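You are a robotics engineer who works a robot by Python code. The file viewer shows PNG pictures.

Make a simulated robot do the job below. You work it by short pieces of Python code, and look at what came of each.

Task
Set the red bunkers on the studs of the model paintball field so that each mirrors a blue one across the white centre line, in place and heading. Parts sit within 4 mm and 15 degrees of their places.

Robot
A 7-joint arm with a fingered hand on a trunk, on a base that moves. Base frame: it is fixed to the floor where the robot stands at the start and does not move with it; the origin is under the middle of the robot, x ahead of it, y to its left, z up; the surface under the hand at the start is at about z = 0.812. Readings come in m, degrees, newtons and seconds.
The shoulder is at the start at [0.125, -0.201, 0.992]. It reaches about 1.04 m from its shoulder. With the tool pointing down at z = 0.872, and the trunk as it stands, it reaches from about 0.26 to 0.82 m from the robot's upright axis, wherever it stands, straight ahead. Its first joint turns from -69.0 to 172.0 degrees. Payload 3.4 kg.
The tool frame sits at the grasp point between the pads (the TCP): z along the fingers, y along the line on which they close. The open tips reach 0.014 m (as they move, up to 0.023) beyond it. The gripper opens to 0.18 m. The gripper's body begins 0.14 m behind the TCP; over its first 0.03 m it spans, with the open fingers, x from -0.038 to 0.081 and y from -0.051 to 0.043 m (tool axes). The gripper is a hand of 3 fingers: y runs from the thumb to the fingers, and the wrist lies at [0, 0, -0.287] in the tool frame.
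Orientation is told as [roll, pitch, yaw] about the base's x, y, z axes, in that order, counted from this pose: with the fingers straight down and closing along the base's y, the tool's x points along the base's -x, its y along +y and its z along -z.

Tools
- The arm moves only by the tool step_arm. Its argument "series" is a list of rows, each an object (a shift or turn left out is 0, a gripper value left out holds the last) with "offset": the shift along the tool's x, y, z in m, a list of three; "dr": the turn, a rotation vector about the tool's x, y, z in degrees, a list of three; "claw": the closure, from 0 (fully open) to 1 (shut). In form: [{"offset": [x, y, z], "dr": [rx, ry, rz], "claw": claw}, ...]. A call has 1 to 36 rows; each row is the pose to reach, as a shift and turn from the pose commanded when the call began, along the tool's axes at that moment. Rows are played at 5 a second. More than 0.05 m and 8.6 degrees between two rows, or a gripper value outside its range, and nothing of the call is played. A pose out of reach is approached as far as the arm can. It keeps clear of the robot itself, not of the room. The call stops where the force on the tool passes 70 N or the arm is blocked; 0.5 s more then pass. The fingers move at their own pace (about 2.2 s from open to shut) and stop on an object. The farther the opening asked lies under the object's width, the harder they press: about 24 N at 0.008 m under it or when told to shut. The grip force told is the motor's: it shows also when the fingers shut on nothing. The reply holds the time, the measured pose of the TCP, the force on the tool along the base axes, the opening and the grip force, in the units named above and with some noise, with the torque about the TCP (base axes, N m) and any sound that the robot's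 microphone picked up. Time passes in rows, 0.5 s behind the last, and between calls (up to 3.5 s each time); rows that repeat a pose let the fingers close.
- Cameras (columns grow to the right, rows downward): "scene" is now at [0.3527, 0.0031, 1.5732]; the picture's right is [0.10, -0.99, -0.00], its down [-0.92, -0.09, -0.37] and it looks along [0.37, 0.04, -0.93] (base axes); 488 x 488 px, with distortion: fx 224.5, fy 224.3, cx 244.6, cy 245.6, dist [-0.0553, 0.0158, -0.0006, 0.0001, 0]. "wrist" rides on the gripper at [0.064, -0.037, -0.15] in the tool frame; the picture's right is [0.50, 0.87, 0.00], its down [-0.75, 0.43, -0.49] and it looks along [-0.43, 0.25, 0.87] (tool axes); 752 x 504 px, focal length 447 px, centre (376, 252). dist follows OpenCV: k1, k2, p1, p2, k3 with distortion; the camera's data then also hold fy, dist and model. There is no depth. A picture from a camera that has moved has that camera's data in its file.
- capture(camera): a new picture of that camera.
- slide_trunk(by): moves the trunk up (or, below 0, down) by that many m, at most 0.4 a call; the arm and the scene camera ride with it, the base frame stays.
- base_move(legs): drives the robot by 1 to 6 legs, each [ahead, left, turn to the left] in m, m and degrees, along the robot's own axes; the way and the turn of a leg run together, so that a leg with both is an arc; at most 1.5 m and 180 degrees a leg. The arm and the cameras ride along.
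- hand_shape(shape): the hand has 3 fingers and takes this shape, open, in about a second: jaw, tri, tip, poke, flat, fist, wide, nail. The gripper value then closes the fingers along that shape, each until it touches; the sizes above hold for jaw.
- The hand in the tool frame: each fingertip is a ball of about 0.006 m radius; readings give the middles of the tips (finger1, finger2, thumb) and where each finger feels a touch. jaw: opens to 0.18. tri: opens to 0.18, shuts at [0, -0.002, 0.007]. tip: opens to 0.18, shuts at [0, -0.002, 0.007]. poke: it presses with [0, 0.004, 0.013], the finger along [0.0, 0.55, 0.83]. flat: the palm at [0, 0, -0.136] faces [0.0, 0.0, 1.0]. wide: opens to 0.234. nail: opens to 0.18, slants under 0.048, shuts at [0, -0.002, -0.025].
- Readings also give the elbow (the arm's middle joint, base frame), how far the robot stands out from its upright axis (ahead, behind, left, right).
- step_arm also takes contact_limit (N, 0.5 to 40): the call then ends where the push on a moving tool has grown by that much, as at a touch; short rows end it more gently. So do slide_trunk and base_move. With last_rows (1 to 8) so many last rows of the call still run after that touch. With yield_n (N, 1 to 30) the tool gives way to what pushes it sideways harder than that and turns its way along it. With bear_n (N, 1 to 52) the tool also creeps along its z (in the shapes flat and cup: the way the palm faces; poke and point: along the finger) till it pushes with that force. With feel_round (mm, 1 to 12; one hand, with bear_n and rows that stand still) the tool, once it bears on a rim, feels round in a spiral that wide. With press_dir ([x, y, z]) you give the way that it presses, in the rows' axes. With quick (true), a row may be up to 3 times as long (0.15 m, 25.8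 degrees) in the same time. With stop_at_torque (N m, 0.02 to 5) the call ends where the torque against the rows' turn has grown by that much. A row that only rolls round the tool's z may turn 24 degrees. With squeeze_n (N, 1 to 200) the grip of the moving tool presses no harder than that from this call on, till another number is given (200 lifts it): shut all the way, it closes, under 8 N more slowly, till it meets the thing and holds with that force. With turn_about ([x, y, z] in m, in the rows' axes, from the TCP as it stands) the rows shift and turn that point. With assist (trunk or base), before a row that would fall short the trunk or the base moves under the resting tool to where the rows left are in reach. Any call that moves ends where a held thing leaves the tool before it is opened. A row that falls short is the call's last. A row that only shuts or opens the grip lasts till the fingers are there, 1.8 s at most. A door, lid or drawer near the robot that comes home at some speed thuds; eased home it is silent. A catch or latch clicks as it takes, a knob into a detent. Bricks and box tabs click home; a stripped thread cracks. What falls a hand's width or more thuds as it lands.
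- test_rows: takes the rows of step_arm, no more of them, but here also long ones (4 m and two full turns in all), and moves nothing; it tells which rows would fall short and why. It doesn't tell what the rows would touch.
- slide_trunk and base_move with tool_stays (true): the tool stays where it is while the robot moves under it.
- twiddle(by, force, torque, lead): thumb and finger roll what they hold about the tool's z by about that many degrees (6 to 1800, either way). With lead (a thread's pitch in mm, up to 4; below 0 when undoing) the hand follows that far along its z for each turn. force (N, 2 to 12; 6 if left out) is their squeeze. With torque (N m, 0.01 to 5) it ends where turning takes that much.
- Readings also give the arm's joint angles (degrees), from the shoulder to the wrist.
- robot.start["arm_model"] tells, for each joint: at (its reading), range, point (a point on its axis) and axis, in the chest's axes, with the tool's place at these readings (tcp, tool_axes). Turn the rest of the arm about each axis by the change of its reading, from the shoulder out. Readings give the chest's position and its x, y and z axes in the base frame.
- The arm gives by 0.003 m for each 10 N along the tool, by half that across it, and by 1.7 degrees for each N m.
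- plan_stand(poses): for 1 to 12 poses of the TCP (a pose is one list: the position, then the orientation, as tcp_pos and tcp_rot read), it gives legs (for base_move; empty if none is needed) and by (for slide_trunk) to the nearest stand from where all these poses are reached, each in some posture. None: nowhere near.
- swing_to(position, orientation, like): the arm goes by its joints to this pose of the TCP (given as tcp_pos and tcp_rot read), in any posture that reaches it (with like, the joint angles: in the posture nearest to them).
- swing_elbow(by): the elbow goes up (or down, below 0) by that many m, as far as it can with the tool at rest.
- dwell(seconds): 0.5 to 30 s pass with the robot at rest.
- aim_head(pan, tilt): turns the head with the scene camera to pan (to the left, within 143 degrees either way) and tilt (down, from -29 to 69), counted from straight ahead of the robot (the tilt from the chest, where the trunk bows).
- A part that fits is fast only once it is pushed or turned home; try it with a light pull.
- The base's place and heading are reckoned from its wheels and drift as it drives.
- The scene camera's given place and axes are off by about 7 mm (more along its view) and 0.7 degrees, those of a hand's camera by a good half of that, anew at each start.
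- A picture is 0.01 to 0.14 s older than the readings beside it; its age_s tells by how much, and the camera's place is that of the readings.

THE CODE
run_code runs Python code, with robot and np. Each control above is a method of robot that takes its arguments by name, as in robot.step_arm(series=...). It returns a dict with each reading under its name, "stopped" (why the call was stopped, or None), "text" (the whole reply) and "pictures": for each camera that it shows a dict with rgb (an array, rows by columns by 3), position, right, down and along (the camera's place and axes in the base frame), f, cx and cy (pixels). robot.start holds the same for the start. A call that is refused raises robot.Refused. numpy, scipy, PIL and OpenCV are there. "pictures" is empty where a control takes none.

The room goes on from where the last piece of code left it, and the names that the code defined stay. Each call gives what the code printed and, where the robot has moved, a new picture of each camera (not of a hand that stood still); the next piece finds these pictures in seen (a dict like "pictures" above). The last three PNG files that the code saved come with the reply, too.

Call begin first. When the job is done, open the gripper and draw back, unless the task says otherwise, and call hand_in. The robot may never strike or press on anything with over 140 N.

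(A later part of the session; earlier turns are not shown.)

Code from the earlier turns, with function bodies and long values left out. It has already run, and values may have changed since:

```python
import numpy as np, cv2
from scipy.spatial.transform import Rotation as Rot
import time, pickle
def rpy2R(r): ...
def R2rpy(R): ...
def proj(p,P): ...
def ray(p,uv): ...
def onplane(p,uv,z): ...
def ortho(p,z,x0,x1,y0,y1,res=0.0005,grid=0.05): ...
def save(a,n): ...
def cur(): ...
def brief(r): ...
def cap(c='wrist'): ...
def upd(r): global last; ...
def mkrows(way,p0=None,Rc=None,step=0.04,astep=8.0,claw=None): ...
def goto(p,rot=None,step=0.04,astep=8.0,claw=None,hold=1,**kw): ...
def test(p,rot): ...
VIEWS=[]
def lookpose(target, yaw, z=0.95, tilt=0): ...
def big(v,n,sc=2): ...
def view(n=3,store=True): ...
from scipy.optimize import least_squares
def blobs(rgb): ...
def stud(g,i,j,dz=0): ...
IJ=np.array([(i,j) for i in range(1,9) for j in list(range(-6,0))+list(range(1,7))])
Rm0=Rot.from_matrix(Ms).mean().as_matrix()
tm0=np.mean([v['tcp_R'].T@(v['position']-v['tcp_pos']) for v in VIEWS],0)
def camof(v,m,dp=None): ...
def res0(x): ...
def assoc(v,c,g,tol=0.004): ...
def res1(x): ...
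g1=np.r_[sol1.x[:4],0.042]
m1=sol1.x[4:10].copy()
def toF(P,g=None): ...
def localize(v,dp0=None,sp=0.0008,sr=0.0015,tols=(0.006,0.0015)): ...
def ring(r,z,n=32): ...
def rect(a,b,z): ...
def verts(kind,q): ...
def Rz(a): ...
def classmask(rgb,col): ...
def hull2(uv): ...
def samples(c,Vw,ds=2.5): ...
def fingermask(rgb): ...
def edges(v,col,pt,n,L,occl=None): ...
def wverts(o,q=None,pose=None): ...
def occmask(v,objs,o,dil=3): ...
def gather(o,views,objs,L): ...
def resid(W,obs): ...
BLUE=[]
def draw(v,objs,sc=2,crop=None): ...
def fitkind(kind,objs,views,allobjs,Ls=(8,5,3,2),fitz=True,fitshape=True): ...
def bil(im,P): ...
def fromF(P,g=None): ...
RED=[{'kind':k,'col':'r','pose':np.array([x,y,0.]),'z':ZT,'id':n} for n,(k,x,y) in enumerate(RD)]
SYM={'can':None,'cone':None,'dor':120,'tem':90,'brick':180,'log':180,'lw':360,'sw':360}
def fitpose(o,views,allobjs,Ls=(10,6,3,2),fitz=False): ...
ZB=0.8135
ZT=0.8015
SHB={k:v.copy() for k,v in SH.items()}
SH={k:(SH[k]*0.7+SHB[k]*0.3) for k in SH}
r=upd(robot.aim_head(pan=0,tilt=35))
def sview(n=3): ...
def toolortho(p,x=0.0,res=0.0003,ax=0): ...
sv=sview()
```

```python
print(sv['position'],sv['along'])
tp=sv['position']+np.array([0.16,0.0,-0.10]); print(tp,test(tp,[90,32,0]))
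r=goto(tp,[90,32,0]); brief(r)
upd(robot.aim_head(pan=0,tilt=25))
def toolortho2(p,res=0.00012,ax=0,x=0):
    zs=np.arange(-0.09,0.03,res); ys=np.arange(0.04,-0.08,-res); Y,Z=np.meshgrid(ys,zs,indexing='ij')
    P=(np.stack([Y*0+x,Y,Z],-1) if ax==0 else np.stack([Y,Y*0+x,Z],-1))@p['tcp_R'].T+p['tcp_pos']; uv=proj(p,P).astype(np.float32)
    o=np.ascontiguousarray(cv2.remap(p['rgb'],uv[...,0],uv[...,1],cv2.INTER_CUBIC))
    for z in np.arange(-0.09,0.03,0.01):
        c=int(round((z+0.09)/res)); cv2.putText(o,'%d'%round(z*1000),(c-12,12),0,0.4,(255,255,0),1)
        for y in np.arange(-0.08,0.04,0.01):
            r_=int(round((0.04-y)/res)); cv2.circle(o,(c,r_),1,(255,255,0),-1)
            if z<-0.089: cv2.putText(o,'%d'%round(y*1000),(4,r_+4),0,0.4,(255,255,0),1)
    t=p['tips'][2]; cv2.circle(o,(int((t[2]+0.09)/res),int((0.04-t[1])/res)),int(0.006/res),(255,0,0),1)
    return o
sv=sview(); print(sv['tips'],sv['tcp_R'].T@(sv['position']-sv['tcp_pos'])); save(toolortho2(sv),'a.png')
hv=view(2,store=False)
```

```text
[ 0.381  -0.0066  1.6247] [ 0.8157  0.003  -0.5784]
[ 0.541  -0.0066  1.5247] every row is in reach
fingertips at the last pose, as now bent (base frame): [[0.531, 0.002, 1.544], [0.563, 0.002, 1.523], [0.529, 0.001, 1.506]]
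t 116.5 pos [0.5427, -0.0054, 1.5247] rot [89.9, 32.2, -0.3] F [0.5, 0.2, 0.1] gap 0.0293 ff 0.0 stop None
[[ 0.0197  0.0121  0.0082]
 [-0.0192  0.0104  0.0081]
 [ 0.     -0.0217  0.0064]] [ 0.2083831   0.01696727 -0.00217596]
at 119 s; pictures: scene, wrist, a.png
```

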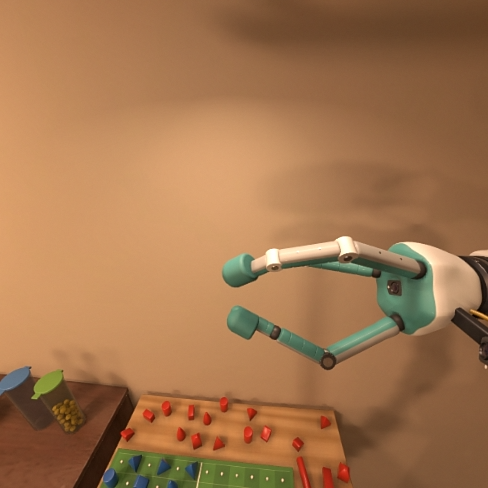

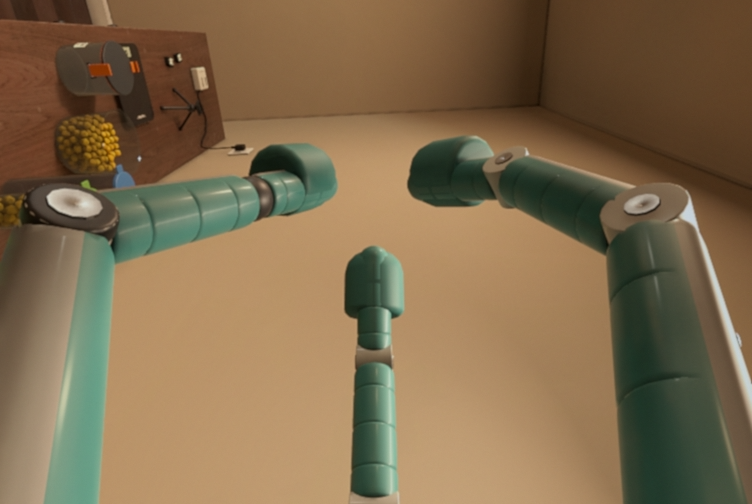

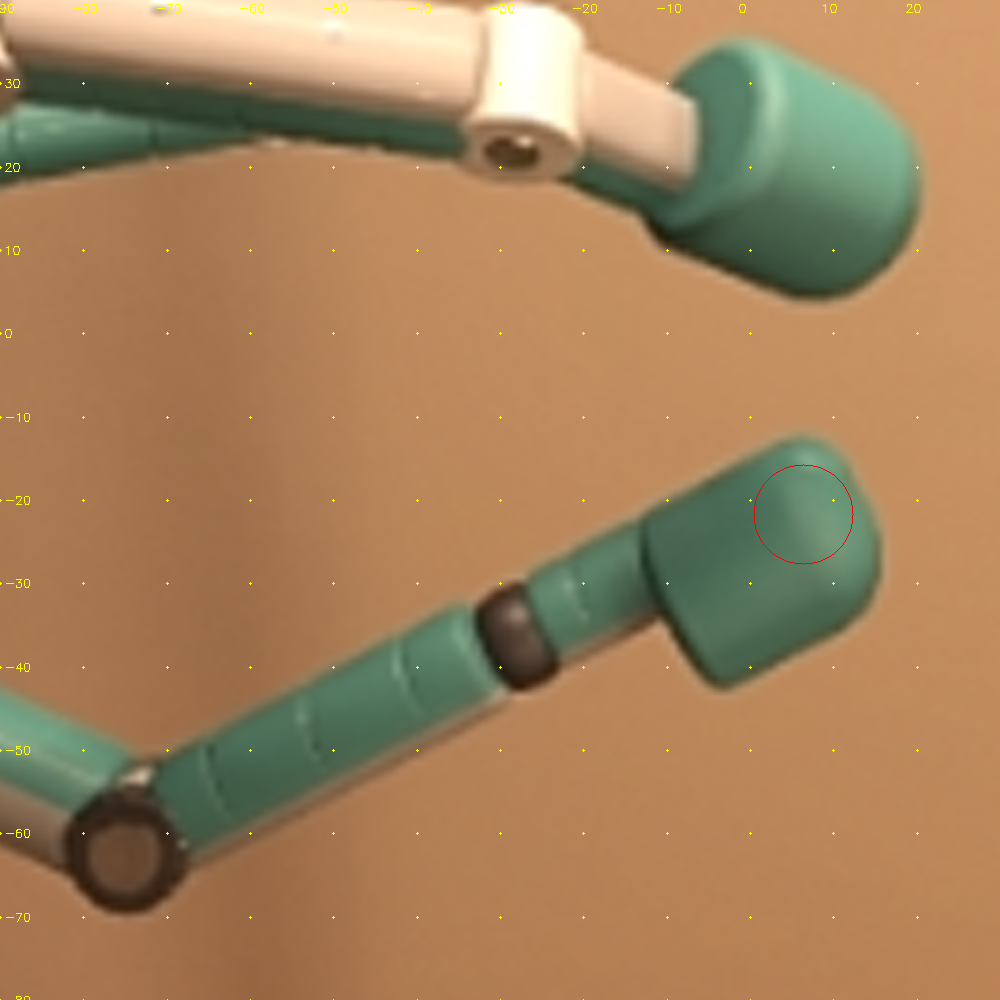

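```python
r=goto([0.53,0.0,1.25],[45,10,0]); r=goto([0.52,0.0,1.02],[0,0,-30]); brief(r)
upd(robot.aim_head(pan=0,tilt=68))
tg=stud(g1,5,-3)
r=goto([tg[0],tg[1],0.86],[0,0,-30]); brief(r)
def truepose(v):
    d=v['dp']; return v['tcp_pos']+d[:3], Rot.from_rotvec(d[3:]).as_matrix()@v['tcp_R']
def rel(dw,R=None,n=1,hold=1,drw=None,claw=None,**kw):
    # shift in base axes from the commanded pose
    R=cur()[1]; rows=[]
    for i in range(1,n+1):
        row={'offset':(R.T@np.asarray(dw,float)*i/n).tolist()}
        if drw is not None: row['dr']=(R.T@np.asarray(drw,float)*i/n).tolist()
        if claw is not None: row['claw']=float(claw)
        rows.append(row)
    return upd(robot.step_arm(series=rows+[rows[-1]]*hold,**kw))
def meas():
    v=view(1,store=False); localize(v); p,R=truepose(v); return v,p,R
v,p0,R_=meas(); q0=v['tcp_pos']; print(tg,p0,q0,len(v['obs'][0]),v['rms'])
acc=np.zeros(3)
for d in [(0,0,0),(0,0,0),(1,0,0),(1,0,0),(-1,0,0),(-1,0,0),(0,1,0),(0,1,0),(0,-1,0),(0,-1,0),(0,0,-5),(0,0,-5),(0,0,-5),(0,0,5),(0.5,0,0),(0,0.5,0)]:
    rel(np.array(d)/1000); acc+=d; v,p,R=meas()
    print(acc,'read',((v['tcp_pos']-q0)*1000).round(1),'cam',((p-p0)*1000).round(2),R2rpy(R).round(2),len(v['obs'][0]))
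```

```text
t 123.6 pos [0.5189, 0.0005, 1.0175] rot [0.3, 0.0, -29.9] F [-0.2, -0.7, 0.1] gap 0.0293 ff 0.2 stop None
t 126.7 pos [0.5145, 0.0249, 0.8596] rot [-0.1, 0.1, -30.3] F [-1.0, -0.1, 0.7] gap 0.0293 ff 0.1 stop None
[0.51489198 0.02600143 0.81962339] [0.51425301 0.02538768 0.85990072] [0.5142 0.0248 0.8601] 17 0.22418934165145177
[0. 0. 0.] read [0.1 0.  0. ] cam [ 0.05  0.01 -0.01] [ 3.000e-02  1.800e-01 -3.034e+01] 16
[0. 0. 0.] read [0.1 0.  0. ] cam [ 0.03  0.01 -0.03] [ 2.000e-02  1.800e-01 -3.034e+01] 16
[1. 0. 0.] read [-0.3  1.1  0.1] cam [ 1.12  0.04 -0.13] [ 3.000e-02  2.000e-01 -3.033e+01] 17
[2. 0. 0.] read [ 2.3  1.7 -0.4] cam [ 2.06  0.15 -0.16] [  0.04   0.2  -30.32] 15
[1. 0. 0.] read [ 1.5  0.9 -0.8] cam [ 1.07  0.22 -1.27] [ 3.000e-02  1.900e-01 -3.031e+01] 19
[0. 0. 0.] read [ 0.9  0.4 -1. ] cam [ 0.07  0.25 -1.28] [ 1.000e-02  1.900e-01 -3.029e+01] 12
[0. 1. 0.] read [ 0.7  2.2 -1.9] cam [ 0.09  1.36 -1.35] [ 3.000e-02  2.100e-01 -3.033e+01] 19
[0. 2. 0.] read [ 0.6  3.1 -1.2] cam [ 0.06  2.45 -1.4 ] [  0.04   0.22 -30.31] 20
[0. 1. 0.] read [ 0.3  2.6 -2.6] cam [ 0.12  1.47 -1.47] [-1.000e-02  2.000e-01 -3.029e+01] 11
[0. 0. 0.] read [ 0.2  1.5 -0.1] cam [-0.01  0.54 -0.44] [  0.04   0.2  -30.32] 16
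[ 0.  0. -5.] read [-0.2  1.8 -7.1] cam [-0.02  0.67 -7.03] [  0.     0.15 -30.35] 18
[  0.   0. -10.] read [ -0.3   0.7 -10.8] cam [  0.12   0.05 -11.03] [ 2.000e-02  2.000e-01 -3.033e+01] 14
[  0.   0. -15.] read [ -1.    1.3 -15.4] cam [ -0.44   0.34 -15.56] [ 1.000e-02  1.800e-01 -3.032e+01] 12
[  0.   0. -10.] read [ -0.1   1.7 -11.2] cam [ -0.69   0.46 -10.65] [-1.000e-02  1.500e-01 -3.033e+01] 17
[  0.5   0.  -10. ] read [ -0.1   1.7 -11.2] cam [ -0.77   0.41 -10.64] [ 2.000e-02  1.500e-01 -3.032e+01] 13
[  0.5   0.5 -10. ] read [ -0.1   1.7 -11.2] cam [ -0.66   0.42 -10.67] [-1.000e-02  1.600e-01 -3.033e+01] 17
at 144 s; pictures: scene, wrist
```

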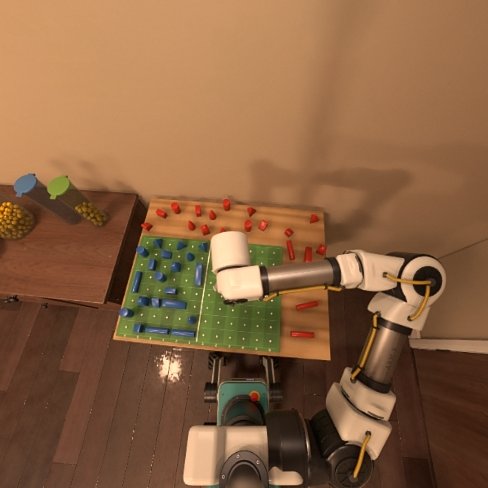

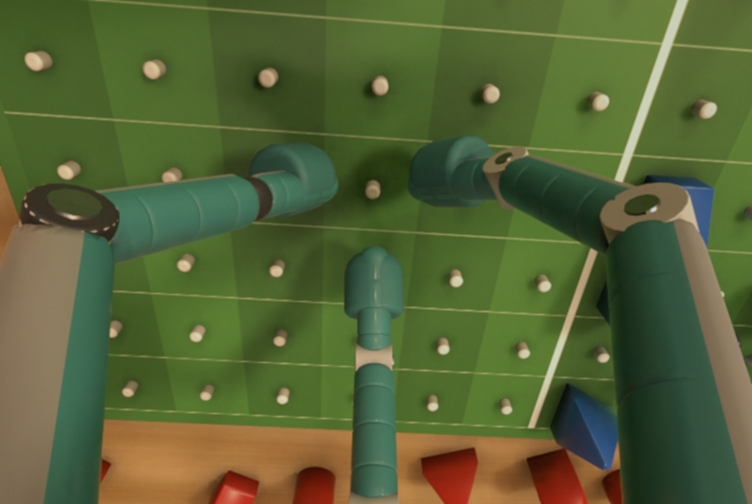

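```python
_cm=classmask
def classmask(rgb,col):
    if col=='w':
        f=rgb.astype(np.float32); R_,G_,B_=f[...,0],f[...,1],f[...,2]
        return (R_>G_*0.98)&(B_>0.40*R_)&(G_>0.62*R_)&(R_>55)
    return _cm(rgb,col)
STQ=np.array([3.0,6.0,2.2,7.0])
def studV(q): return np.r_[ring(q[0],0,16),ring(q[0],q[1],16),ring(q[2],q[3],16)]/1000
def greenmask(rgb):
    f=rgb.astype(np.float32); R_,G_,B_=f[...,0],f[...,1],f[...,2]
    return (G_>R_*1.05)&(B_<0.62*G_)
def studobs(v,c,L,q=None):
    S=stud(g1,IJ[:,0],IJ[:,1]); S[:,2]=ZB; V=studV(STQ if q is None else q); uv=proj(c,S); dep=(S-c['position'])@c['along']
    if 'ng' not in v: v['ng']=(~greenmask(v['rgb'])).astype(np.float32)
    A=[];B=[];F=[];PT=[];NN=[];K=[]
    for k in np.where((dep>0.05)&(uv[:,0]>12)&(uv[:,0]<740)&(uv[:,1]>12)&(uv[:,1]<492))[0]:
        a,b,fr,pt,n=samples(c,V+S[k],2.0); A.append(a);B.append(b);F.append(fr);PT.append(pt);NN.append(n);K.append(np.full(len(a),k))
    if not A: return None
    A,B,F,PT,NN,K=[np.concatenate(x) for x in (A,B,F,PT,NN,K)]
    E,ok=edges(v,'w',PT,NN,L); ok&=bil(v['ng'],E+3.5*NN)<0.3
    for k in np.unique(K):
        m=K==k
        if ok[m].mean()<0.55: ok[m]=False
    if ok.sum()<10: return None
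    return dict(A=A[ok],B=B[ok],F=F[ok,None],E=E[ok],N=NN[ok],S=S[K[ok]],n=len(np.unique(K[ok])))
def studres(c,ob,q=None,off=0):
    V=studV(STQ if q is None else q)
    return ((proj(c,ob['S']+off+V[ob['A']]*(1-ob['F'])+V[ob['B']]*ob['F'])-ob['E'])*ob['N']).sum(1)
for it in range(2):
    OB=[(v,studobs(v,v['cam'],2)) for v in VIEWS]; OB=[a for a in OB if a[1]]
    so=least_squares(lambda x: np.concatenate([studres(v['cam'],ob,x[:4],x[4:]/1000) for v,ob in OB]+[x[4:]*0.1]),np.r_[STQ,0,0,0],loss='soft_l1',f_scale=0.3)
    print(so.x.round(2),np.std(so.fun),np.median(np.abs(so.fun)),[ob['n'] for v,ob in OB])
    STQ=so.x[:4].copy(); STQ[[1,3]]+=so.x[6]
v=view(1,store=False); localize(v); ob=studobs(v,v['cam'],3); print(ob['n'])
im=cv2.resize(v['rgb'],None,fx=4,fy=4,interpolation=cv2.INTER_CUBIC)
for e in ob['E']: cv2.circle(im,tuple(int(round(a)) for a in (e+0.5)*4-0.5),1,(255,0,255),-1)
save(im[150:1150,500:2100],'a.png')
```

```text
[ 2.65  5.78  2.12  6.21  0.08 -0.11  1.01] 0.8203780982746879 0.30617018455579115 [68, 53, 55, 25, 54, 49, 59, 41, 28, 20, 46, 57, 58, 23, 38, 9, 14, 31, 21, 17, 25, 17, 9, 29]
[ 2.64  5.82  1.54  6.78  0.05 -0.1   0.96] 0.8155439290011907 0.30835628804637333 [68, 53, 55, 25, 54, 49, 60, 41, 28, 20, 45, 56, 58, 23, 38, 9, 14, 31, 20, 17, 25, 17, 9, 29]
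25
at 145 s; pictures: scene, wrist, a.png
```

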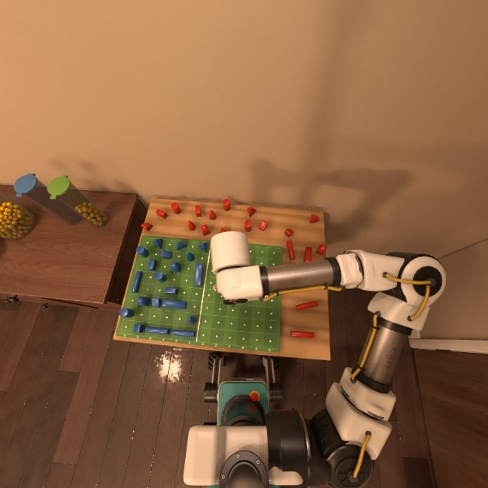

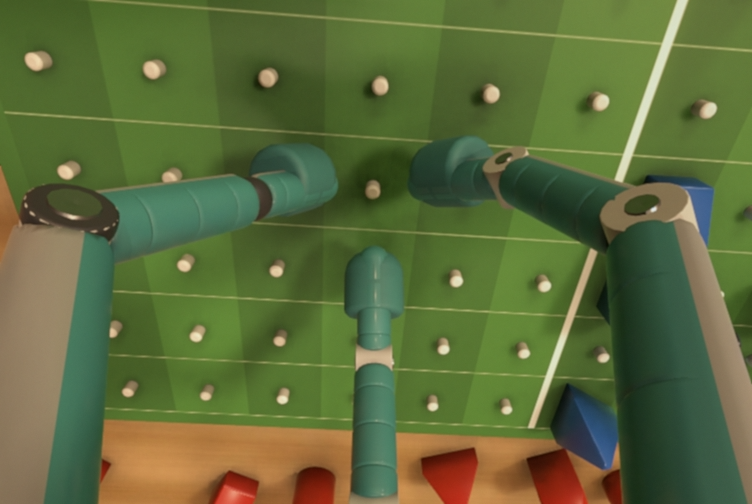

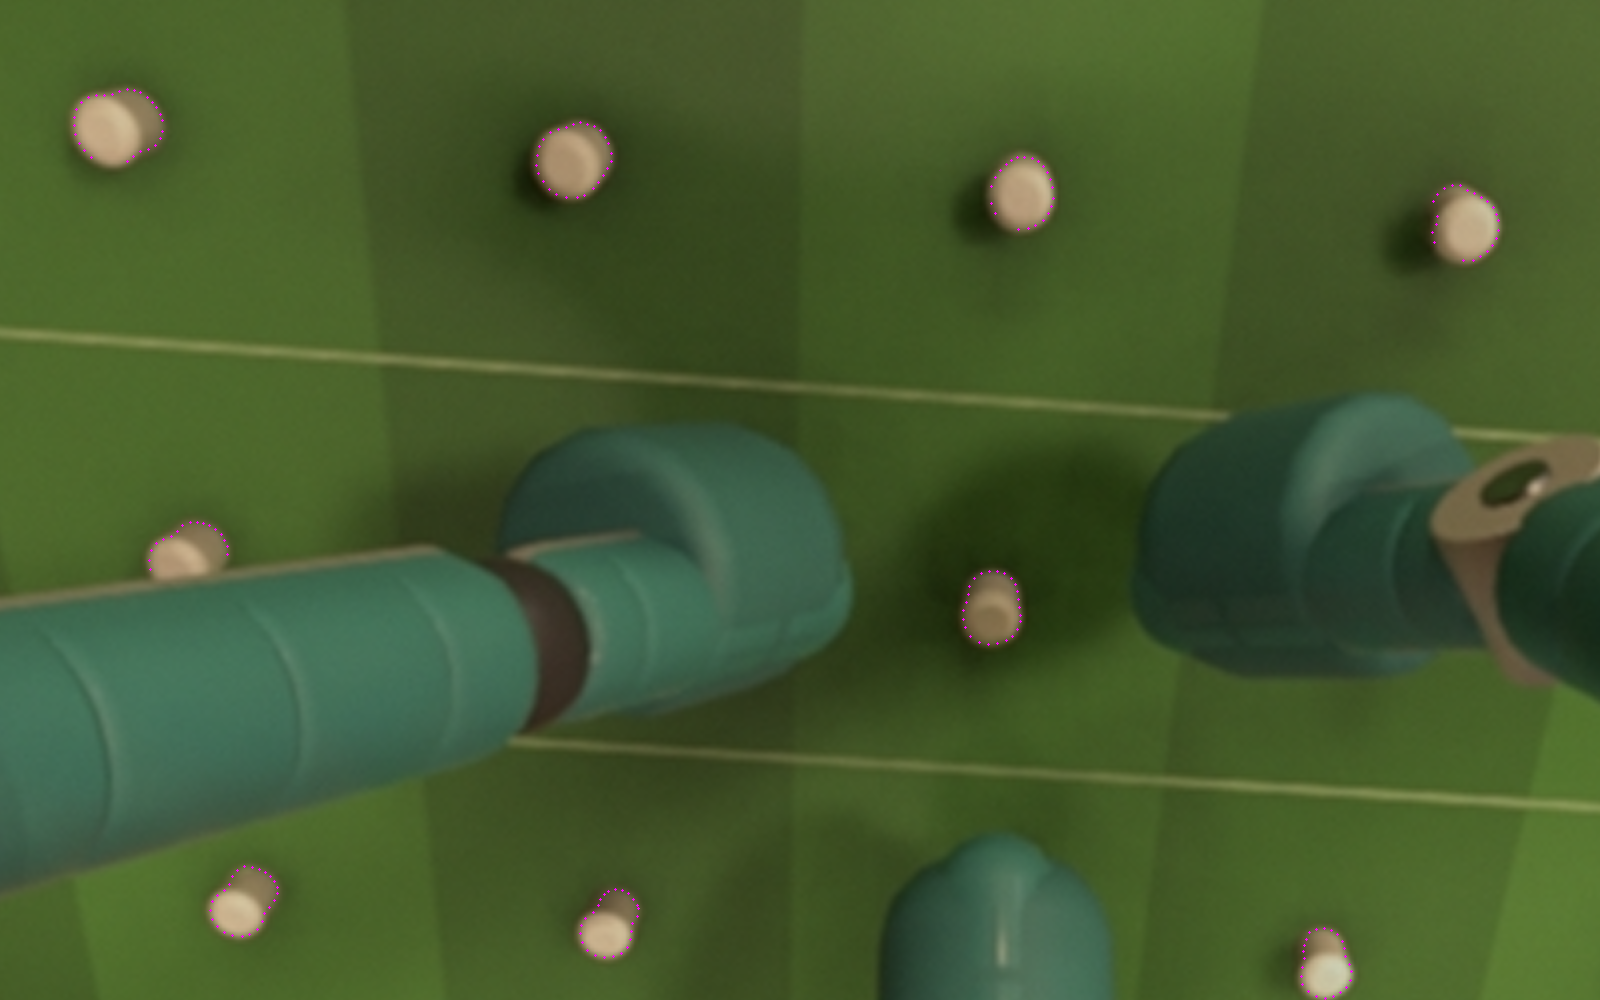

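```python
STQ=np.array([2.64,5.82,1.54,6.78]); STOFF=np.array([0,0,0.00096])
DRIFT=np.zeros(6)   # correction readings -> world, about the tcp; extended if the base moves
def localize2(v,sp=0.001,sr=0.002,blob=True):
    d=localize(v) if blob else np.zeros(6); v['ns']=0
    for L in (4,2):
        ob=studobs(v,camof(v,m1,d),L)
        if ob is None: break
        f=lambda x: np.r_[studres(camof(v,m1,x),ob,None,STOFF)/0.6,x[:3]/sp,x[3:]/sr]
        so=least_squares(f,d,loss='soft_l1',f_scale=0.7,x_scale=0.001); d=so.x; v['ns']=ob['n']; v['rms']=np.median(np.abs(so.fun[:-6]))*0.6
    v['dp']=d; v['cam']=camof(v,m1,d); return d
def meas(n=1):
    v=view(n,store=False); localize2(v); p,R=truepose(v); return v,p,R
for i in range(2):
    v,p,R=meas(); print(p.round(5),R2rpy(R).round(2),v['ns'],round(v['rms'],2),(v['dp']*1000).round(2))
r=rel([0,0,-0.012],n=2); v,p,R=meas(); print(p.round(5),v['tcp_pos'])
r=rel([0,0,-0.016],n=16,hold=0,contact_limit=2.0); print(r['text'])
r=upd(robot.dwell(seconds=1)); print(r['text'])
v,p,R=meas(); print(p.round(5),v['tcp_pos'],R2rpy(R).round(2),v['tips']); print('tip centres over the board',((v['tips']@R.T+p)[:,2]-ZB)*1000)
r=rel([0,0,0.02],n=2)
```

```text
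[0.51361 0.02579 0.84977] [ -0.04   0.32 -30.34] 22 0.3 [-0.49 -0.71  0.87  2.79  2.77 -0.62]
[0.51362 0.02581 0.84973] [ -0.05   0.29 -30.34] 22 0.27 [-0.48 -0.69  0.83  2.36  2.46 -0.73]
[0.51446 0.02614 0.83768] [0.5135 0.0268 0.8372]
time: 150.5
tcp_pos: [0.5141, 0.0269, 0.826]
tcp_rot: [-0.1, 0.1, -30.3]
force: [0.3, -0.4, 0.8]
moment: [0.01, 0.01, 0.0]
finger_gap: 0.0298
finger_force: 0.0
shape: tip
fingertips: [[0.0188, 0.0101, 0.0072], [-0.0192, 0.0093, 0.0076], [0.0, -0.0217, 0.0064]]
touch: [-, [-0.019, 0.0112, 0.0155], -]
joint angles: [132.4, 25.2, -89.7, 123.6, 111.2, -87.3, 38.3]
elbow: [0.4656, -0.338, 1.1224]
joints allow a turn about the tool's z of: [160.0, -210.0]
trunk travel left (down, up): [-0.103, 0.439]
robot x, y, heading: [-0.0007, 0.0014, -0.0]
stands out: [0.586, 0.255, 0.238, 0.4]
chest position: [0.1125, -0.0021, 0.9962]
chest axes: [[0.9318, 0.001, -0.3631], [0.0, 1.0, 0.0027], [0.3631, -0.0025, 0.9318]]
head pan, tilt: [0.0, 67.9]
stopped in row 13: the force on the tool changed by as much as was asked; the commanded pose now lies on the row's line, as far along as the tool got
time: 151.5
tcp_pos: [0.5141, 0.0269, 0.826]
tcp_rot: [-0.1, 0.1, -30.3]
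force: [-0.2, 0.8, 0.2]
mean force: [0.12, 0.26, 0.0]
moment: [0.01, 0.01, 0.01]
finger_gap: 0.0298
finger_force: 0.1
shape: tip
fingertips: [[0.0188, 0.0101, 0.0072], [-0.019, 0.0114, 0.0066], [0.0, -0.0217, 0.0064]]
joint angles: [132.4, 25.2, -89.7, 123.6, 111.3, -87.3, 38.3]
elbow: [0.4656, -0.338, 1.1224]
trunk travel left (down, up): [-0.103, 0.439]
robot x, y, heading: [-0.0007, 0.0014, -0.0]
stands out: [0.586, 0.256, 0.238, 0.4]
chest position: [0.1126, -0.0021, 0.9962]
chest axes: [[0.9318, 0.001, -0.363], [0.0, 1.0, 0.0027], [0.363, -0.0026, 0.9318]]
head pan, tilt: [0.0, 67.9]
[0.51447 0.02665 0.8272 ] [0.5141 0.0269 0.826 ] [-2.000e-02  2.600e-01 -3.038e+01] [[ 0.0188  0.0101  0.0072]
 [-0.019   0.0114  0.0066]
 [ 0.     -0.0217  0.0064]]
tip centres over the board [6.58265437 7.00876941 7.30674335]
at 153 s; pictures: scene, wrist
```

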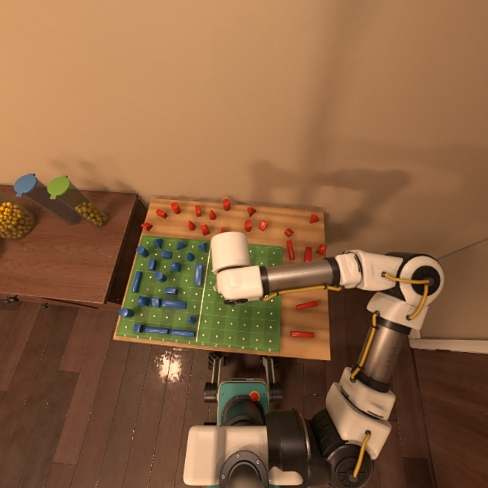

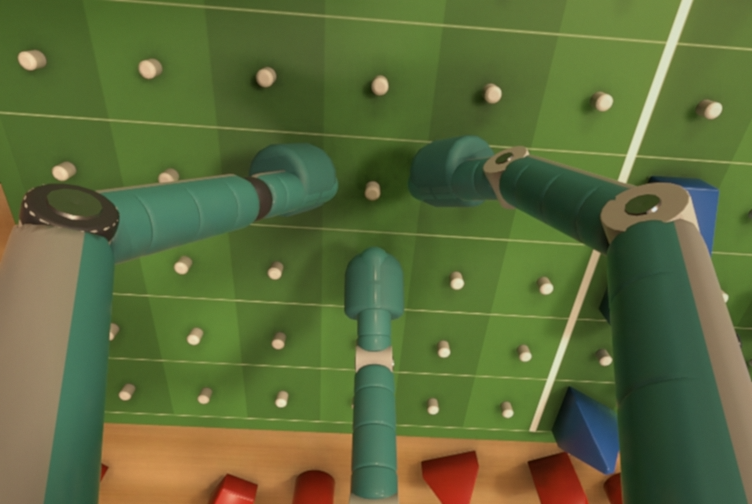

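```python
from scipy.spatial import ConvexHull
FAZ=np.radians([30,150,-90])   # finger1, finger2, thumb azimuth in the tool frame
def fingerspheres(rt,fat=True,zt=0.007):
    B=np.array([0.031,-0.139]); L1,L2=0.0728,0.0925; T=np.array([rt,zt]); d=T-B; D_=np.linalg.norm(d)
    a=(L1**2-L2**2+D_**2)/(2*D_); h=np.sqrt(max(L1**2-a*a,0)); e=d/D_; K=B+a*e+h*np.array([e[1],-e[0]])
    t=(T-K)/L2; o=np.array([t[1],-t[0]]); S=[]
    for s_ in np.arange(0,L2,0.005): S.append([*(T-t*s_),0,0.007 if s_<0.02 else 0.0075])
    for f in np.linspace(0,1,8): S.append([*(K+(B-K)*f),0,0.009])
    if fat:
        for s_ in (0.004,0.009): S.append([*(T-t*s_+o*0.0055),0,0.0115])
        for an in np.radians(np.arange(-120,121,30)): S.append([*(T-t*0.015+o*(0.0055+0.0085*np.cos(an))),0.0085*np.sin(an),0.003])
    return np.array(S)
def handspheres(rt,fat=True):
    F=fingerspheres(rt,fat); out=[]
    for az in FAZ: out.append(np.c_[F[:,0]*np.cos(az)-F[:,2]*np.sin(az),F[:,0]*np.sin(az)+F[:,2]*np.cos(az),F[:,1],F[:,3]])
    out.append(np.array([[0,0,-0.155,0.05],[0,0,-0.2,0.04],[0,0,-0.25,0.05],[0,0,-0.287,0.06],[0,0,-0.32,0.06],[0.066,-0.038,-0.168,0.03]]))
    return np.concatenate(out)
EQ={}
def eqs(kind):
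    if kind not in EQ:
        V=verts(kind,SH[kind]); E=ConvexHull(V).equations
        # extra supporting planes tighten the distance at edges and corners
        az=np.radians(np.arange(0,360,15)); N=np.array([[np.cos(a)*np.cos(e),np.sin(a)*np.cos(e),np.sin(e)] for a in az for e in np.radians([0,22,45,68])]+[[0,0,1]])
        EQ[kind]=np.r_[np.unique(E.round(5),axis=0),np.c_[N,-(V@N.T).max(0)]]
    return EQ[kind]
def dist_obj(P,o):
    L=(P-np.array([o['pose'][0],o['pose'][1],o['z']]))@Rz(o['pose'][2]); E=eqs(o['kind'])
    return (L@E[:,:3].T+E[:,3]).max(1)
UW=0.360
def clearance(p,R,rt,objs,fat=True,studs=True):
    S=handspheres(rt,fat); P=S[:,:3]@R.T+p; best=(0.05,None); low=P[:,2]<ZB+0.09
    for o in objs:
        if np.linalg.norm(o['pose'][:2]-p[:2])>0.14: continue
        d=(dist_obj(P[low],o)-S[low,3]).min() if low.any() else 1
        if d<best[0]: best=(d,o['col']+o['kind']+str(o.get('id',o.get('ij'))))
    w=(UW-toF(P)[:,0]-S[:,3]).min()
    return best[0],best[1],w
# grips: (variant, azimuth of the lone finger in the part frame, tool centre in the part frame, tip radius at touch, tip height)
BR=0.0065
def grips(kind):
    q=SH[kind]/1000; G=[]
    if kind=='can': G=[(a,(0,0),q[0]+BR,0.032) for a in range(0,120,10)]
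    if kind=='cone': G=[(a,(0,0),0.0185,0.018) for a in range(0,120,10)]
    if kind=='dor': G=[(180,(0,0),q[1]+BR,0.0105)]
    if kind=='tem': G=[(a,0.0027*np.array([np.cos(np.radians(a)),np.sin(np.radians(a))])*-1,0.022,0.022) for a in (0,90,180,270)]
    if kind in('brick','sw'):
        r_=(q[1]+BR)/np.cos(np.pi/6); off=q[0]+BR-r_
        G=[(0,(off,0),r_,0.018 if kind=='brick' else 0.0105),(180,(-off,0),r_,0.018 if kind=='brick' else 0.0105)]
    if kind in('log','lw'):
        r_=2*(q[1]+BR)/1.5; off=q[1]+BR-r_; x=0.006 if kind=='lw' else 0
        G=[(90,(x,off),r_,0.0115 if kind=='log' else 0.015),(-90,(x,-off),r_,0.0115 if kind=='log' else 0.015)]
    return [(a,np.array(c,float),r_,h) for a,c,r_,h in G]
def wrap(a): return (a+180)%360-180
def grippose(o,gr,k=0):
    # k picks which finger is the lone one. With yaw 0 the thumb stands at base azimuth -90
    a,c,r_,h=gr; th=o['pose'][2]; p=np.r_[o['pose'][:2]+Rz(th)[:2,:2]@c,o['z']+h+0.007]
    return p,wrap(np.degrees(th)+a+90+120*k)
TG=[]
for n,b in enumerate(BLUE):
    i,j=b['ij']; P=stud(g1,i,-j); TG.append({'kind':b['kind'],'col':'t','ij':(i,-j),'pose':np.array([P[0],P[1],g1[3]-np.radians(b['h'])]),'z':ZB,'h':-b['h']})
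def report(o,objs):
    out=[]
    for gr in grips(o['kind']):
        p,y=grippose(o,gr); R=rpy2R([0,0,y]); ob=[b for b in objs if b is not o]
        a=clearance(p,R,gr[2]+0.0045,ob); b=clearance(p,R,gr[2]+0.0045,ob,False); out.append((gr[0],round(a[0]*1000,1),round(b[0]*1000,1),a[1]))
    out.sort(key=lambda a:-a[1]); return out[:2]
for t in TG: print(t['kind'],t['ij'],report(t,TG+BLUE))
for o in RED: print(o['id'],o['kind'],report(o,RED+BLUE))
```

```text
log (1, -1.5) [(90, np.float64(1.1), np.float64(8.1), 'tcone(2, -1)'), (-90, np.float64(-2.4), np.float64(4.2), 'tcone(2, -1)')]
log (1, -3.5) [(90, np.float64(10.3), np.float64(14.2), 'tsw(1, -5)'), (-90, np.float64(10.3), np.float64(14.2), 'tsw(1, -5)')]
sw (1, -5) [(180, np.float64(10.7), np.float64(12.6), 'tlog(1, -3.5)'), (0, np.float64(-16.2), np.float64(-8.4), 'tlog(1, -3.5)')]
cone (2, -1) [(10, np.float64(3.5), np.float64(9.1), 'bcone(2, 1)'), (20, np.float64(1.0), np.float64(9.2), 'tlog(1, -1.5)')]
can (2, -6) [(90, np.float64(17.5), np.float64(22.2), 'ttem(3, -5)'), (100, np.float64(16.6), np.float64(23.5), 'tsw(1, -5)')]
lw (3, -2.5) [(-90, np.float64(-2.1), np.float64(3.5), 'tbrick(4, -3)'), (90, np.float64(-8.6), np.float64(-1.8), 'tbrick(4, -3)')]
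sw (3, -4) [(0, np.float64(-7.5), np.float64(-3.0), 'ttem(3, -5)'), (180, np.float64(-7.5), np.float64(-3.0), 'ttem(3, -5)')]
tem (3, -5) [(270, np.float64(7.3), np.float64(10.3), 'tsw(3, -4)'), (0, np.float64(-2.3), np.float64(0.4), 'tcan(2, -6)')]
brick (4, -3) [(180, np.float64(-7.8), np.float64(-4.3), 'tlw(3, -2.5)'), (0, np.float64(-8.7), np.float64(-3.2), 'tlw(3, -2.5)')]
log (4.5, -6) [(90, np.float64(27.0), np.float64(27.0), 'tcan(5, -4)'), (-90, np.float64(7.3), np.float64(11.2), 'tbrick(6, -5)')]
lw (5.5, -1) [(-90, np.float64(-4.2), np.float64(-0.0), 'blw(5.5, 1)'), (90, np.float64(-11.7), np.float64(-6.0), 'blw(5.5, 1)')]
can (5, -4) [(100, np.float64(11.6), np.float64(18.0), 'tbrick(6, -5)'), (110, np.float64(11.6), np.float64(18.0), 'tbrick(4, -3)')]
tem (6, -3) [(270, np.float64(2.4), np.float64(8.4), 'tcone(7, -2)'), (180, np.float64(1.5), np.float64(8.4), 'tsw(7, -4)')]
brick (6, -5) [(0, np.float64(9.4), np.float64(9.7), 'tlog(4.5, -6)'), (180, np.float64(8.9), np.float64(9.7), 'tsw(7, -4)')]
cone (7, -2) [(60, np.float64(9.7), np.float64(16.7), 'tdor(8, -3)'), (50, np.float64(7.5), np.float64(14.0), 'tdor(8, -1)')]
sw (7, -4) [(180, np.float64(2.6), np.float64(7.8), 'tdor(8, -5)'), (0, np.float64(-1.5), np.float64(2.7), 'ttem(6, -3)')]
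can (7, -6) [(80, np.float64(18.5), np.float64(23.3), 'tbrick(6, -5)'), (70, np.float64(16.5), np.float64(24.5), 'tdor(8, -5)')]
dor (8, -1) [(180, np.float64(-10.3), np.float64(-4.0), 'bdor(8, 1)')]
dor (8, -3) [(180, np.float64(5.6), np.float64(9.4), 'tcone(7, -2)')]
dor (8, -5) [(180, np.float64(1.4), np.float64(1.4), 'tcan(7, -6)')]
0 log [(90, np.float64(42.7), np.float64(48.2), 'rlog1'), (-90, np.float64(35.7), np.float64(42.1), 'rlog1')]
1 log [(-90, np.float64(43.0), np.float64(45.1), 'rlog0'), (90, np.float64(33.8), np.float64(40.3), 'rlw3')]
2 log [(90, np.float64(13.7), np.float64(18.4), 'rlw4'), (-90, np.float64(9.7), np.float64(10.2), 'rlw4')]
3 lw [(-90, np.float64(3.6), np.float64(7.1), 'rlw4'), (90, np.float64(0.0), np.float64(3.9), 'rlw4')]
4 lw [(90, np.float64(11.8), np.float64(16.8), 'rlog2'), (-90, np.float64(-6.5), np.float64(-1.3), 'rtem5')]
5 tem [(0, np.float64(15.5), np.float64(18.4), 'rlw4'), (270, np.float64(0.2), np.float64(7.2), 'rlw4')]
6 tem [(180, np.float64(10.8), np.float64(18.2), 'rdor12'), (270, np.float64(9.8), np.float64(14.7), 'rcone16')]
7 sw [(0, np.float64(9.1), np.float64(14.0), 'rlog2'), (180, np.float64(-9.5), np.float64(-0.9), 'rlog2')]
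8 sw [(180, np.float64(17.7), np.float64(21.6), 'rcan13'), (0, np.float64(-4.2), np.float64(-4.2), 'rcan13')]
9 sw [(0, np.float64(31.2), np.float64(34.8), 'rbrick19'), (180, np.float64(12.9), np.float64(16.2), 'rbrick19')]
10 dor [(180, 50.0, 50.0, None)]
11 dor [(180, np.float64(18.6), np.float64(19.6), 'rsw8')]
12 dor [(180, np.float64(10.3), np.float64(12.9), 'rtem6')]
13 can [(40, np.float64(19.4), np.float64(25.5), 'rsw8'), (50, np.float64(18.2), np.float64(26.7), 'rdor11')]
14 can [(10, np.float64(37.6), np.float64(42.5), 'rcone16'), (20, np.float64(32.5), np.float64(38.7), 'rcone16')]
15 can [(100, np.float64(24.2), np.float64(28.0), 'rbrick19'), (110, np.float64(22.8), np.float64(27.0), 'rbrick19')]
16 cone [(60, np.float64(17.8), np.float64(22.2), 'rtem6'), (50, np.float64(12.3), np.float64(17.8), 'rbrick18')]
17 cone [(110, np.float64(17.8), np.float64(21.7), 'rtem6'), (0, np.float64(13.5), np.float64(19.9), 'rbrick18')]
18 brick [(0, np.float64(14.1), np.float64(20.4), 'rcone17'), (180, np.float64(8.4), np.float64(10.7), 'rcone16')]
19 brick [(180, np.float64(16.6), np.float64(20.4), 'rcan15'), (0, np.float64(10.9), np.float64(10.9), 'rcan15')]
at 153 s; pictures: none, as the robot has not moved
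```

```python
def T4(R,p): T=np.eye(4); T[:3,:3]=R; T[:3,3]=p; return T
def objT(o): return T4(Rz(o['pose'][2]),[o['pose'][0],o['pose'][1],o['z']])
def app(T,V): return V@T[:3,:3].T+T[:3,3]
def scene_objs(ex=None): return [o for o in RED+BLUE if o is not ex and not o.get('held')]
def handmask(v):
    # the two near fingers hide things; finger2 is always behind a held part
    if 'hm' in v: return v['hm']
    c=camof({'tcp_R':np.eye(3),'tcp_pos':np.zeros(3)},m1); ms=[]
    for az,t in zip(FAZ,v['tips']):
        m=np.zeros((504,752),np.uint8); F=fingerspheres(np.hypot(t[0],t[1]),True,t[2])
        P=np.c_[F[:,0]*np.cos(az)-F[:,2]*np.sin(az),F[:,0]*np.sin(az)+F[:,2]*np.cos(az),F[:,1]]
        dep=(P-c['position'])@c['along']; uv=proj(c,P)
        for q,d,r_ in zip(uv,dep,F[:,3]):
            if d>0.02: cv2.circle(m,(int(q[0]),int(q[1])),int(447*(r_+0.002)/d),1,-1)
        ms.append(m)
    v['hm']=ms; return ms
def occ2(v,objs,near_only=False):
    m=np.zeros((504,752),np.uint8); c=v['cam']
    for b in objs:
        W=wverts(b)
        if ((W-c['position'])@c['along']).min()<0.02: continue
        uv=proj(c,W)
        if np.abs(uv).max()<5000: cv2.fillConvexPoly(m,uv[hull2(uv)].round().astype(np.int32),1)
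    if 'fm' not in v: v['fm']=cv2.morphologyEx(fingermask(v['rgb']).astype(np.uint8),cv2.MORPH_OPEN,np.ones((3,3),np.uint8))
    h=handmask(v); fm=v['fm']
    if near_only: f=fm&cv2.dilate(h[0]|h[2],np.ones((15,15),np.uint8))
    else: f=fm|h[0]|h[1]|h[2]
    return cv2.dilate(m|f,np.ones((3,3),np.uint8)).astype(np.float32)
def obsW(v,W,col,L,occl):
    c=v['cam']
    if ((W-c['position'])@c['along']).min()<0.05: return None
    u=proj(c,W.mean(0))
    if not(-20<u[0]<770 and -20<u[1]<520): return None
    a,b,fr,pt,n=samples(c,W,2.0); E,ok=edges(v,col,pt,n,L,occl)
    ok&=bil(occl,pt+2*n)<0.3
    return (a[ok],b[ok],fr[ok,None],E[ok],n[ok],len(ok)) if ok.sum()>5 else None
def resW(c,W,ob):
    a,b,fr,E,n,_=ob; return ((proj(c,W[a]*(1-fr)+W[b]*fr)-E)*n).sum(1)
def loc(v,ex=None,sp=0.001,sr=0.002):
    d=localize(v,tols=(0.005,0.0015)); objs=scene_objs(ex); v['ns']=0; v['nl']=0
    if len(v['obs'][0])<3: d=np.zeros(6)
    for L in (5,2):
        v['cam']=camof(v,m1,d); ob=studobs(v,v['cam'],min(L,4)); LM=[]
        for o in objs:
            W=wverts(o); u=proj(v['cam'],W.mean(0))
            if not(0<u[0]<752 and 0<u[1]<504): continue
            e=obsW(v,W,o['col'],L,occ2(v,[b for b in RED+BLUE if b is not o and not b.get('held')]))
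            if e is not None and len(e[0])>15: LM.append((W,e))
        def f(x):
            c=camof(v,m1,x); r=[x[:3]/sp,x[3:]/sr]+[resW(c,W,e)/1.2 for W,e in LM]
            if ob is not None: r.append(studres(c,ob,None,STOFF)/0.6)
            return np.concatenate(r)
        so=least_squares(f,d,loss='soft_l1',f_scale=0.7,x_scale=0.001); d=so.x; v['ns']=ob['n'] if ob else 0; v['nl']=len(LM)
    v['dp']=d; v['cam']=camof(v,m1,d); v['T']=T4(*truepose(v)[::-1]); return v
def look(ex=None,n=1): return loc(view(n,store=False),ex)
def fit6(v,o,T0,sxy=0.005,sz=0.0003,st=0.5,sy=10,Ls=(8,4,2),Tp=None):
    # pose of part o in picture v; priors (m, deg) about Tp
    V=verts(o['kind'],SH[o['kind']]); T=T0.copy(); Tp=T0 if Tp is None else Tp; occl=occ2(v,[b for b in scene_objs(o) if b['col']=='r'],True)
    if SYM[o['kind']] is None: sy=0.01
    sg=np.array([sxy,sxy,sz,*np.radians([st,st,sy])]); cz=np.array([0,0,0.012])
    def mk(x):
        R=Rot.from_rotvec(x[3:]).as_matrix()@Tp[:3,:3]; return T4(R,Tp[:3,3]+x[:3]+(Tp[:3,:3]-R)@cz)
    x=np.zeros(6); x[3:]=Rot.from_matrix(T[:3,:3]@Tp[:3,:3].T).as_rotvec(); x[:3]=T[:3,3]-mk(x)[:3,3]
    for L in Ls:
        ob=obsW(v,app(mk(x),V),'r',L,occl)
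        if ob is None: return T0,None
        def f(x):
            r=resW(v['cam'],app(mk(x),V),ob); r=np.sign(r)*np.sqrt(2*0.25*(np.sqrt(1+r*r/0.25)-1))
            return np.r_[r/0.7,x/sg]
        so=least_squares(f,x,x_scale=0.001); x=so.x
    r=resW(v['cam'],app(mk(x),V),ob)
    return mk(x),(len(r),ob[5],round(float(np.median(np.abs(r))),2),round(float(np.mean(r)),2))
def tdesc(T):
    e=Rot.from_matrix(T[:3,:3]).as_euler('xyz',degrees=True); return '%s tilt %.1f hd %.1f'%((T[:3,3]*1000).round(1),np.degrees(np.arccos(min(1,T[2,2]))),e[2])
def setpose(o,T): o['pose']=np.array([T[0,3],T[1,3],np.arctan2(T[1,0],T[0,0])])
def r2claw(r_): return float(np.clip(1-(2*(r_-0.0063))/0.18,0,1))
def show(v,Ws,name='a.png',sc=3,box=(200,60,552,360)):
    im=draw(v,Ws,sc); save(im[box[1]*sc:box[3]*sc,box[0]*sc:box[2]*sc],name)
def gotoyaw(p,R,claw=None,step=0.04):
    # turn the way that keeps the yaw inside (-175,185)
    y0=R2rpy(cur()[1])[2]; y1=R2rpy(R)[2]; p0=cur()[0]
    if abs(y1-y0)>150:
        r=goto((p0+np.asarray(p))/2,[0,0,(y0+y1)/2],claw=claw,hold=0,step=step)
        if r['stopped']: return r
    return goto(p,R,claw=claw,step=step)
def moveto(Tcur,Tgoal,n=None,step=0.01,via=0.0,hold=1,**kw):
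    # relative move that takes the true tool pose Tcur to Tgoal
    D=np.linalg.inv(Tcur)@Tgoal; off=D[:3,3]; dr=np.degrees(Rot.from_matrix(D[:3,:3]).as_rotvec())
    n=n or max(1,int(np.ceil(max(np.linalg.norm(off)/step,np.linalg.norm(dr)/4))))
    rows=[{'offset':(off*i/n).tolist(),'dr':(dr*i/n).tolist()} for i in range(1,n+1)]
    if via: rows=[{'offset':(off+Tcur[:3,:3].T@np.array([0,0,via])).tolist(),'dr':dr.tolist()}]*2+[rows[-1]]
    return upd(robot.step_arm(series=rows+[rows[-1]]*hold,**kw))
def up(T,h): T=T.copy(); T[2,3]+=h; return T
o=RED[0]; t=TG[1]
for gi,gr in enumerate(grips('log')):
    for k in range(3):
        p,y=grippose(o,gr,k); p2,y2=grippose(t,gr,k); print(gi,k,round(y),round(y2),test(p,[0,0,y]).split('\n')[0][:60],'|',test(p2,[0,0,y2]).split('\n')[0][:60])
```

```text
0 0 -94 85 would fall short: row 3, 4 (row 3: joint 1, 4 at its end (1  | would fall short: row 6 (row 6: joint 1, 4 at its end (1 is 
0 1 26 -155 would fall short: row 2, 3 (row 2: joint 4 at its end (1 is  | would fall short: row 7 (row 7: joint 1, 4 at its end (1 is 
0 2 146 -35 would fall short: row 6, 7, 8, 9 (row 6: joint 1, 4 at its e | would fall short: row 2 (row 2: joint 1, 4 at its end (1 is 
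1 0 86 -95 would fall short: row 4, 5, 6 (row 4: joint 1, 4 at its end  | every row is in reach
1 1 -154 25 would fall short: row 4, 5, 6, 7 (row 4: joint 1, 4 at its e | every row is in reach
1 2 -34 145 would fall short: row 2, 3 (row 2: joint 1, 4 at its end (1  | every row is in reach
at 153 s; pictures: scene, wrist
```

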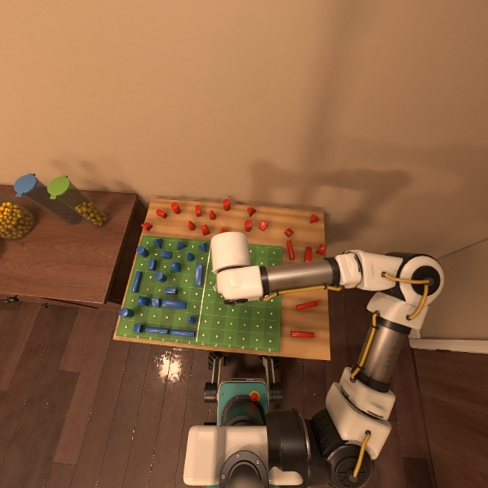

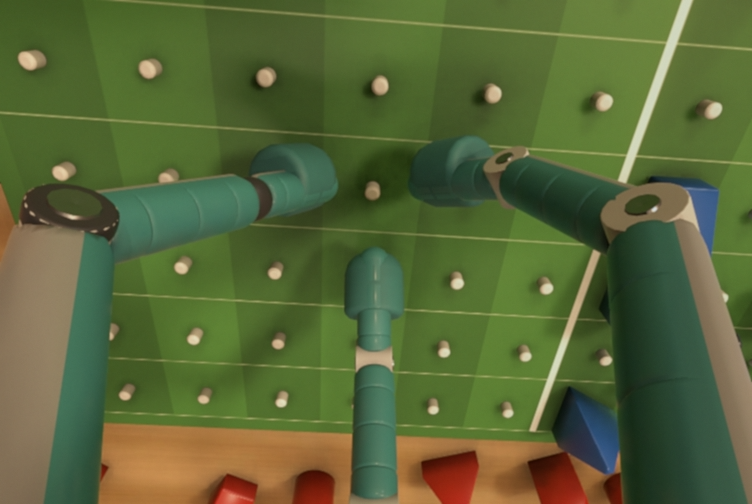

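```python
r=rel([0,0,0.1],n=4)
p,y=grippose(o,grips('log')[1],2); print(test(p,[0,0,y]))
poses=[[*p,0,0,y],[0.345,-0.05,0.83,0,0,-35],[0.345,0.08,0.83,0,0,-35],[0.715,-0.173,0.82,0,0,-30],[0.643,-0.285,0.83,0,0,-30]]
print(robot.plan_stand(poses=poses)['text'])
ims=[]
for pan in (140,-140):
    upd(robot.aim_head(pan=pan,tilt=55)); ims.append(cap('scene')[0]['rgb'])
upd(robot.aim_head(pan=0,tilt=68))
save(cv2.resize(np.hstack(ims),None,fx=1.5,fy=1.5),'a.png')
```

```text
would fall short: row 2, 3 (row 2: joint 1, 4 at its end (1 is at the shoulder); short by 0.012 m and 0.0 degrees; another posture of the arm reaches the last pose; with assist the robot looks for a place from which the rows are in reach)
fingertips at the last pose, as now bent (base frame): [[0.343, -0.172, 0.812], [0.375, -0.193, 0.814], [0.341, -0.21, 0.814]]
legs: []
by: 0.0
at 164 s; pictures: scene, wrist, a.png
```

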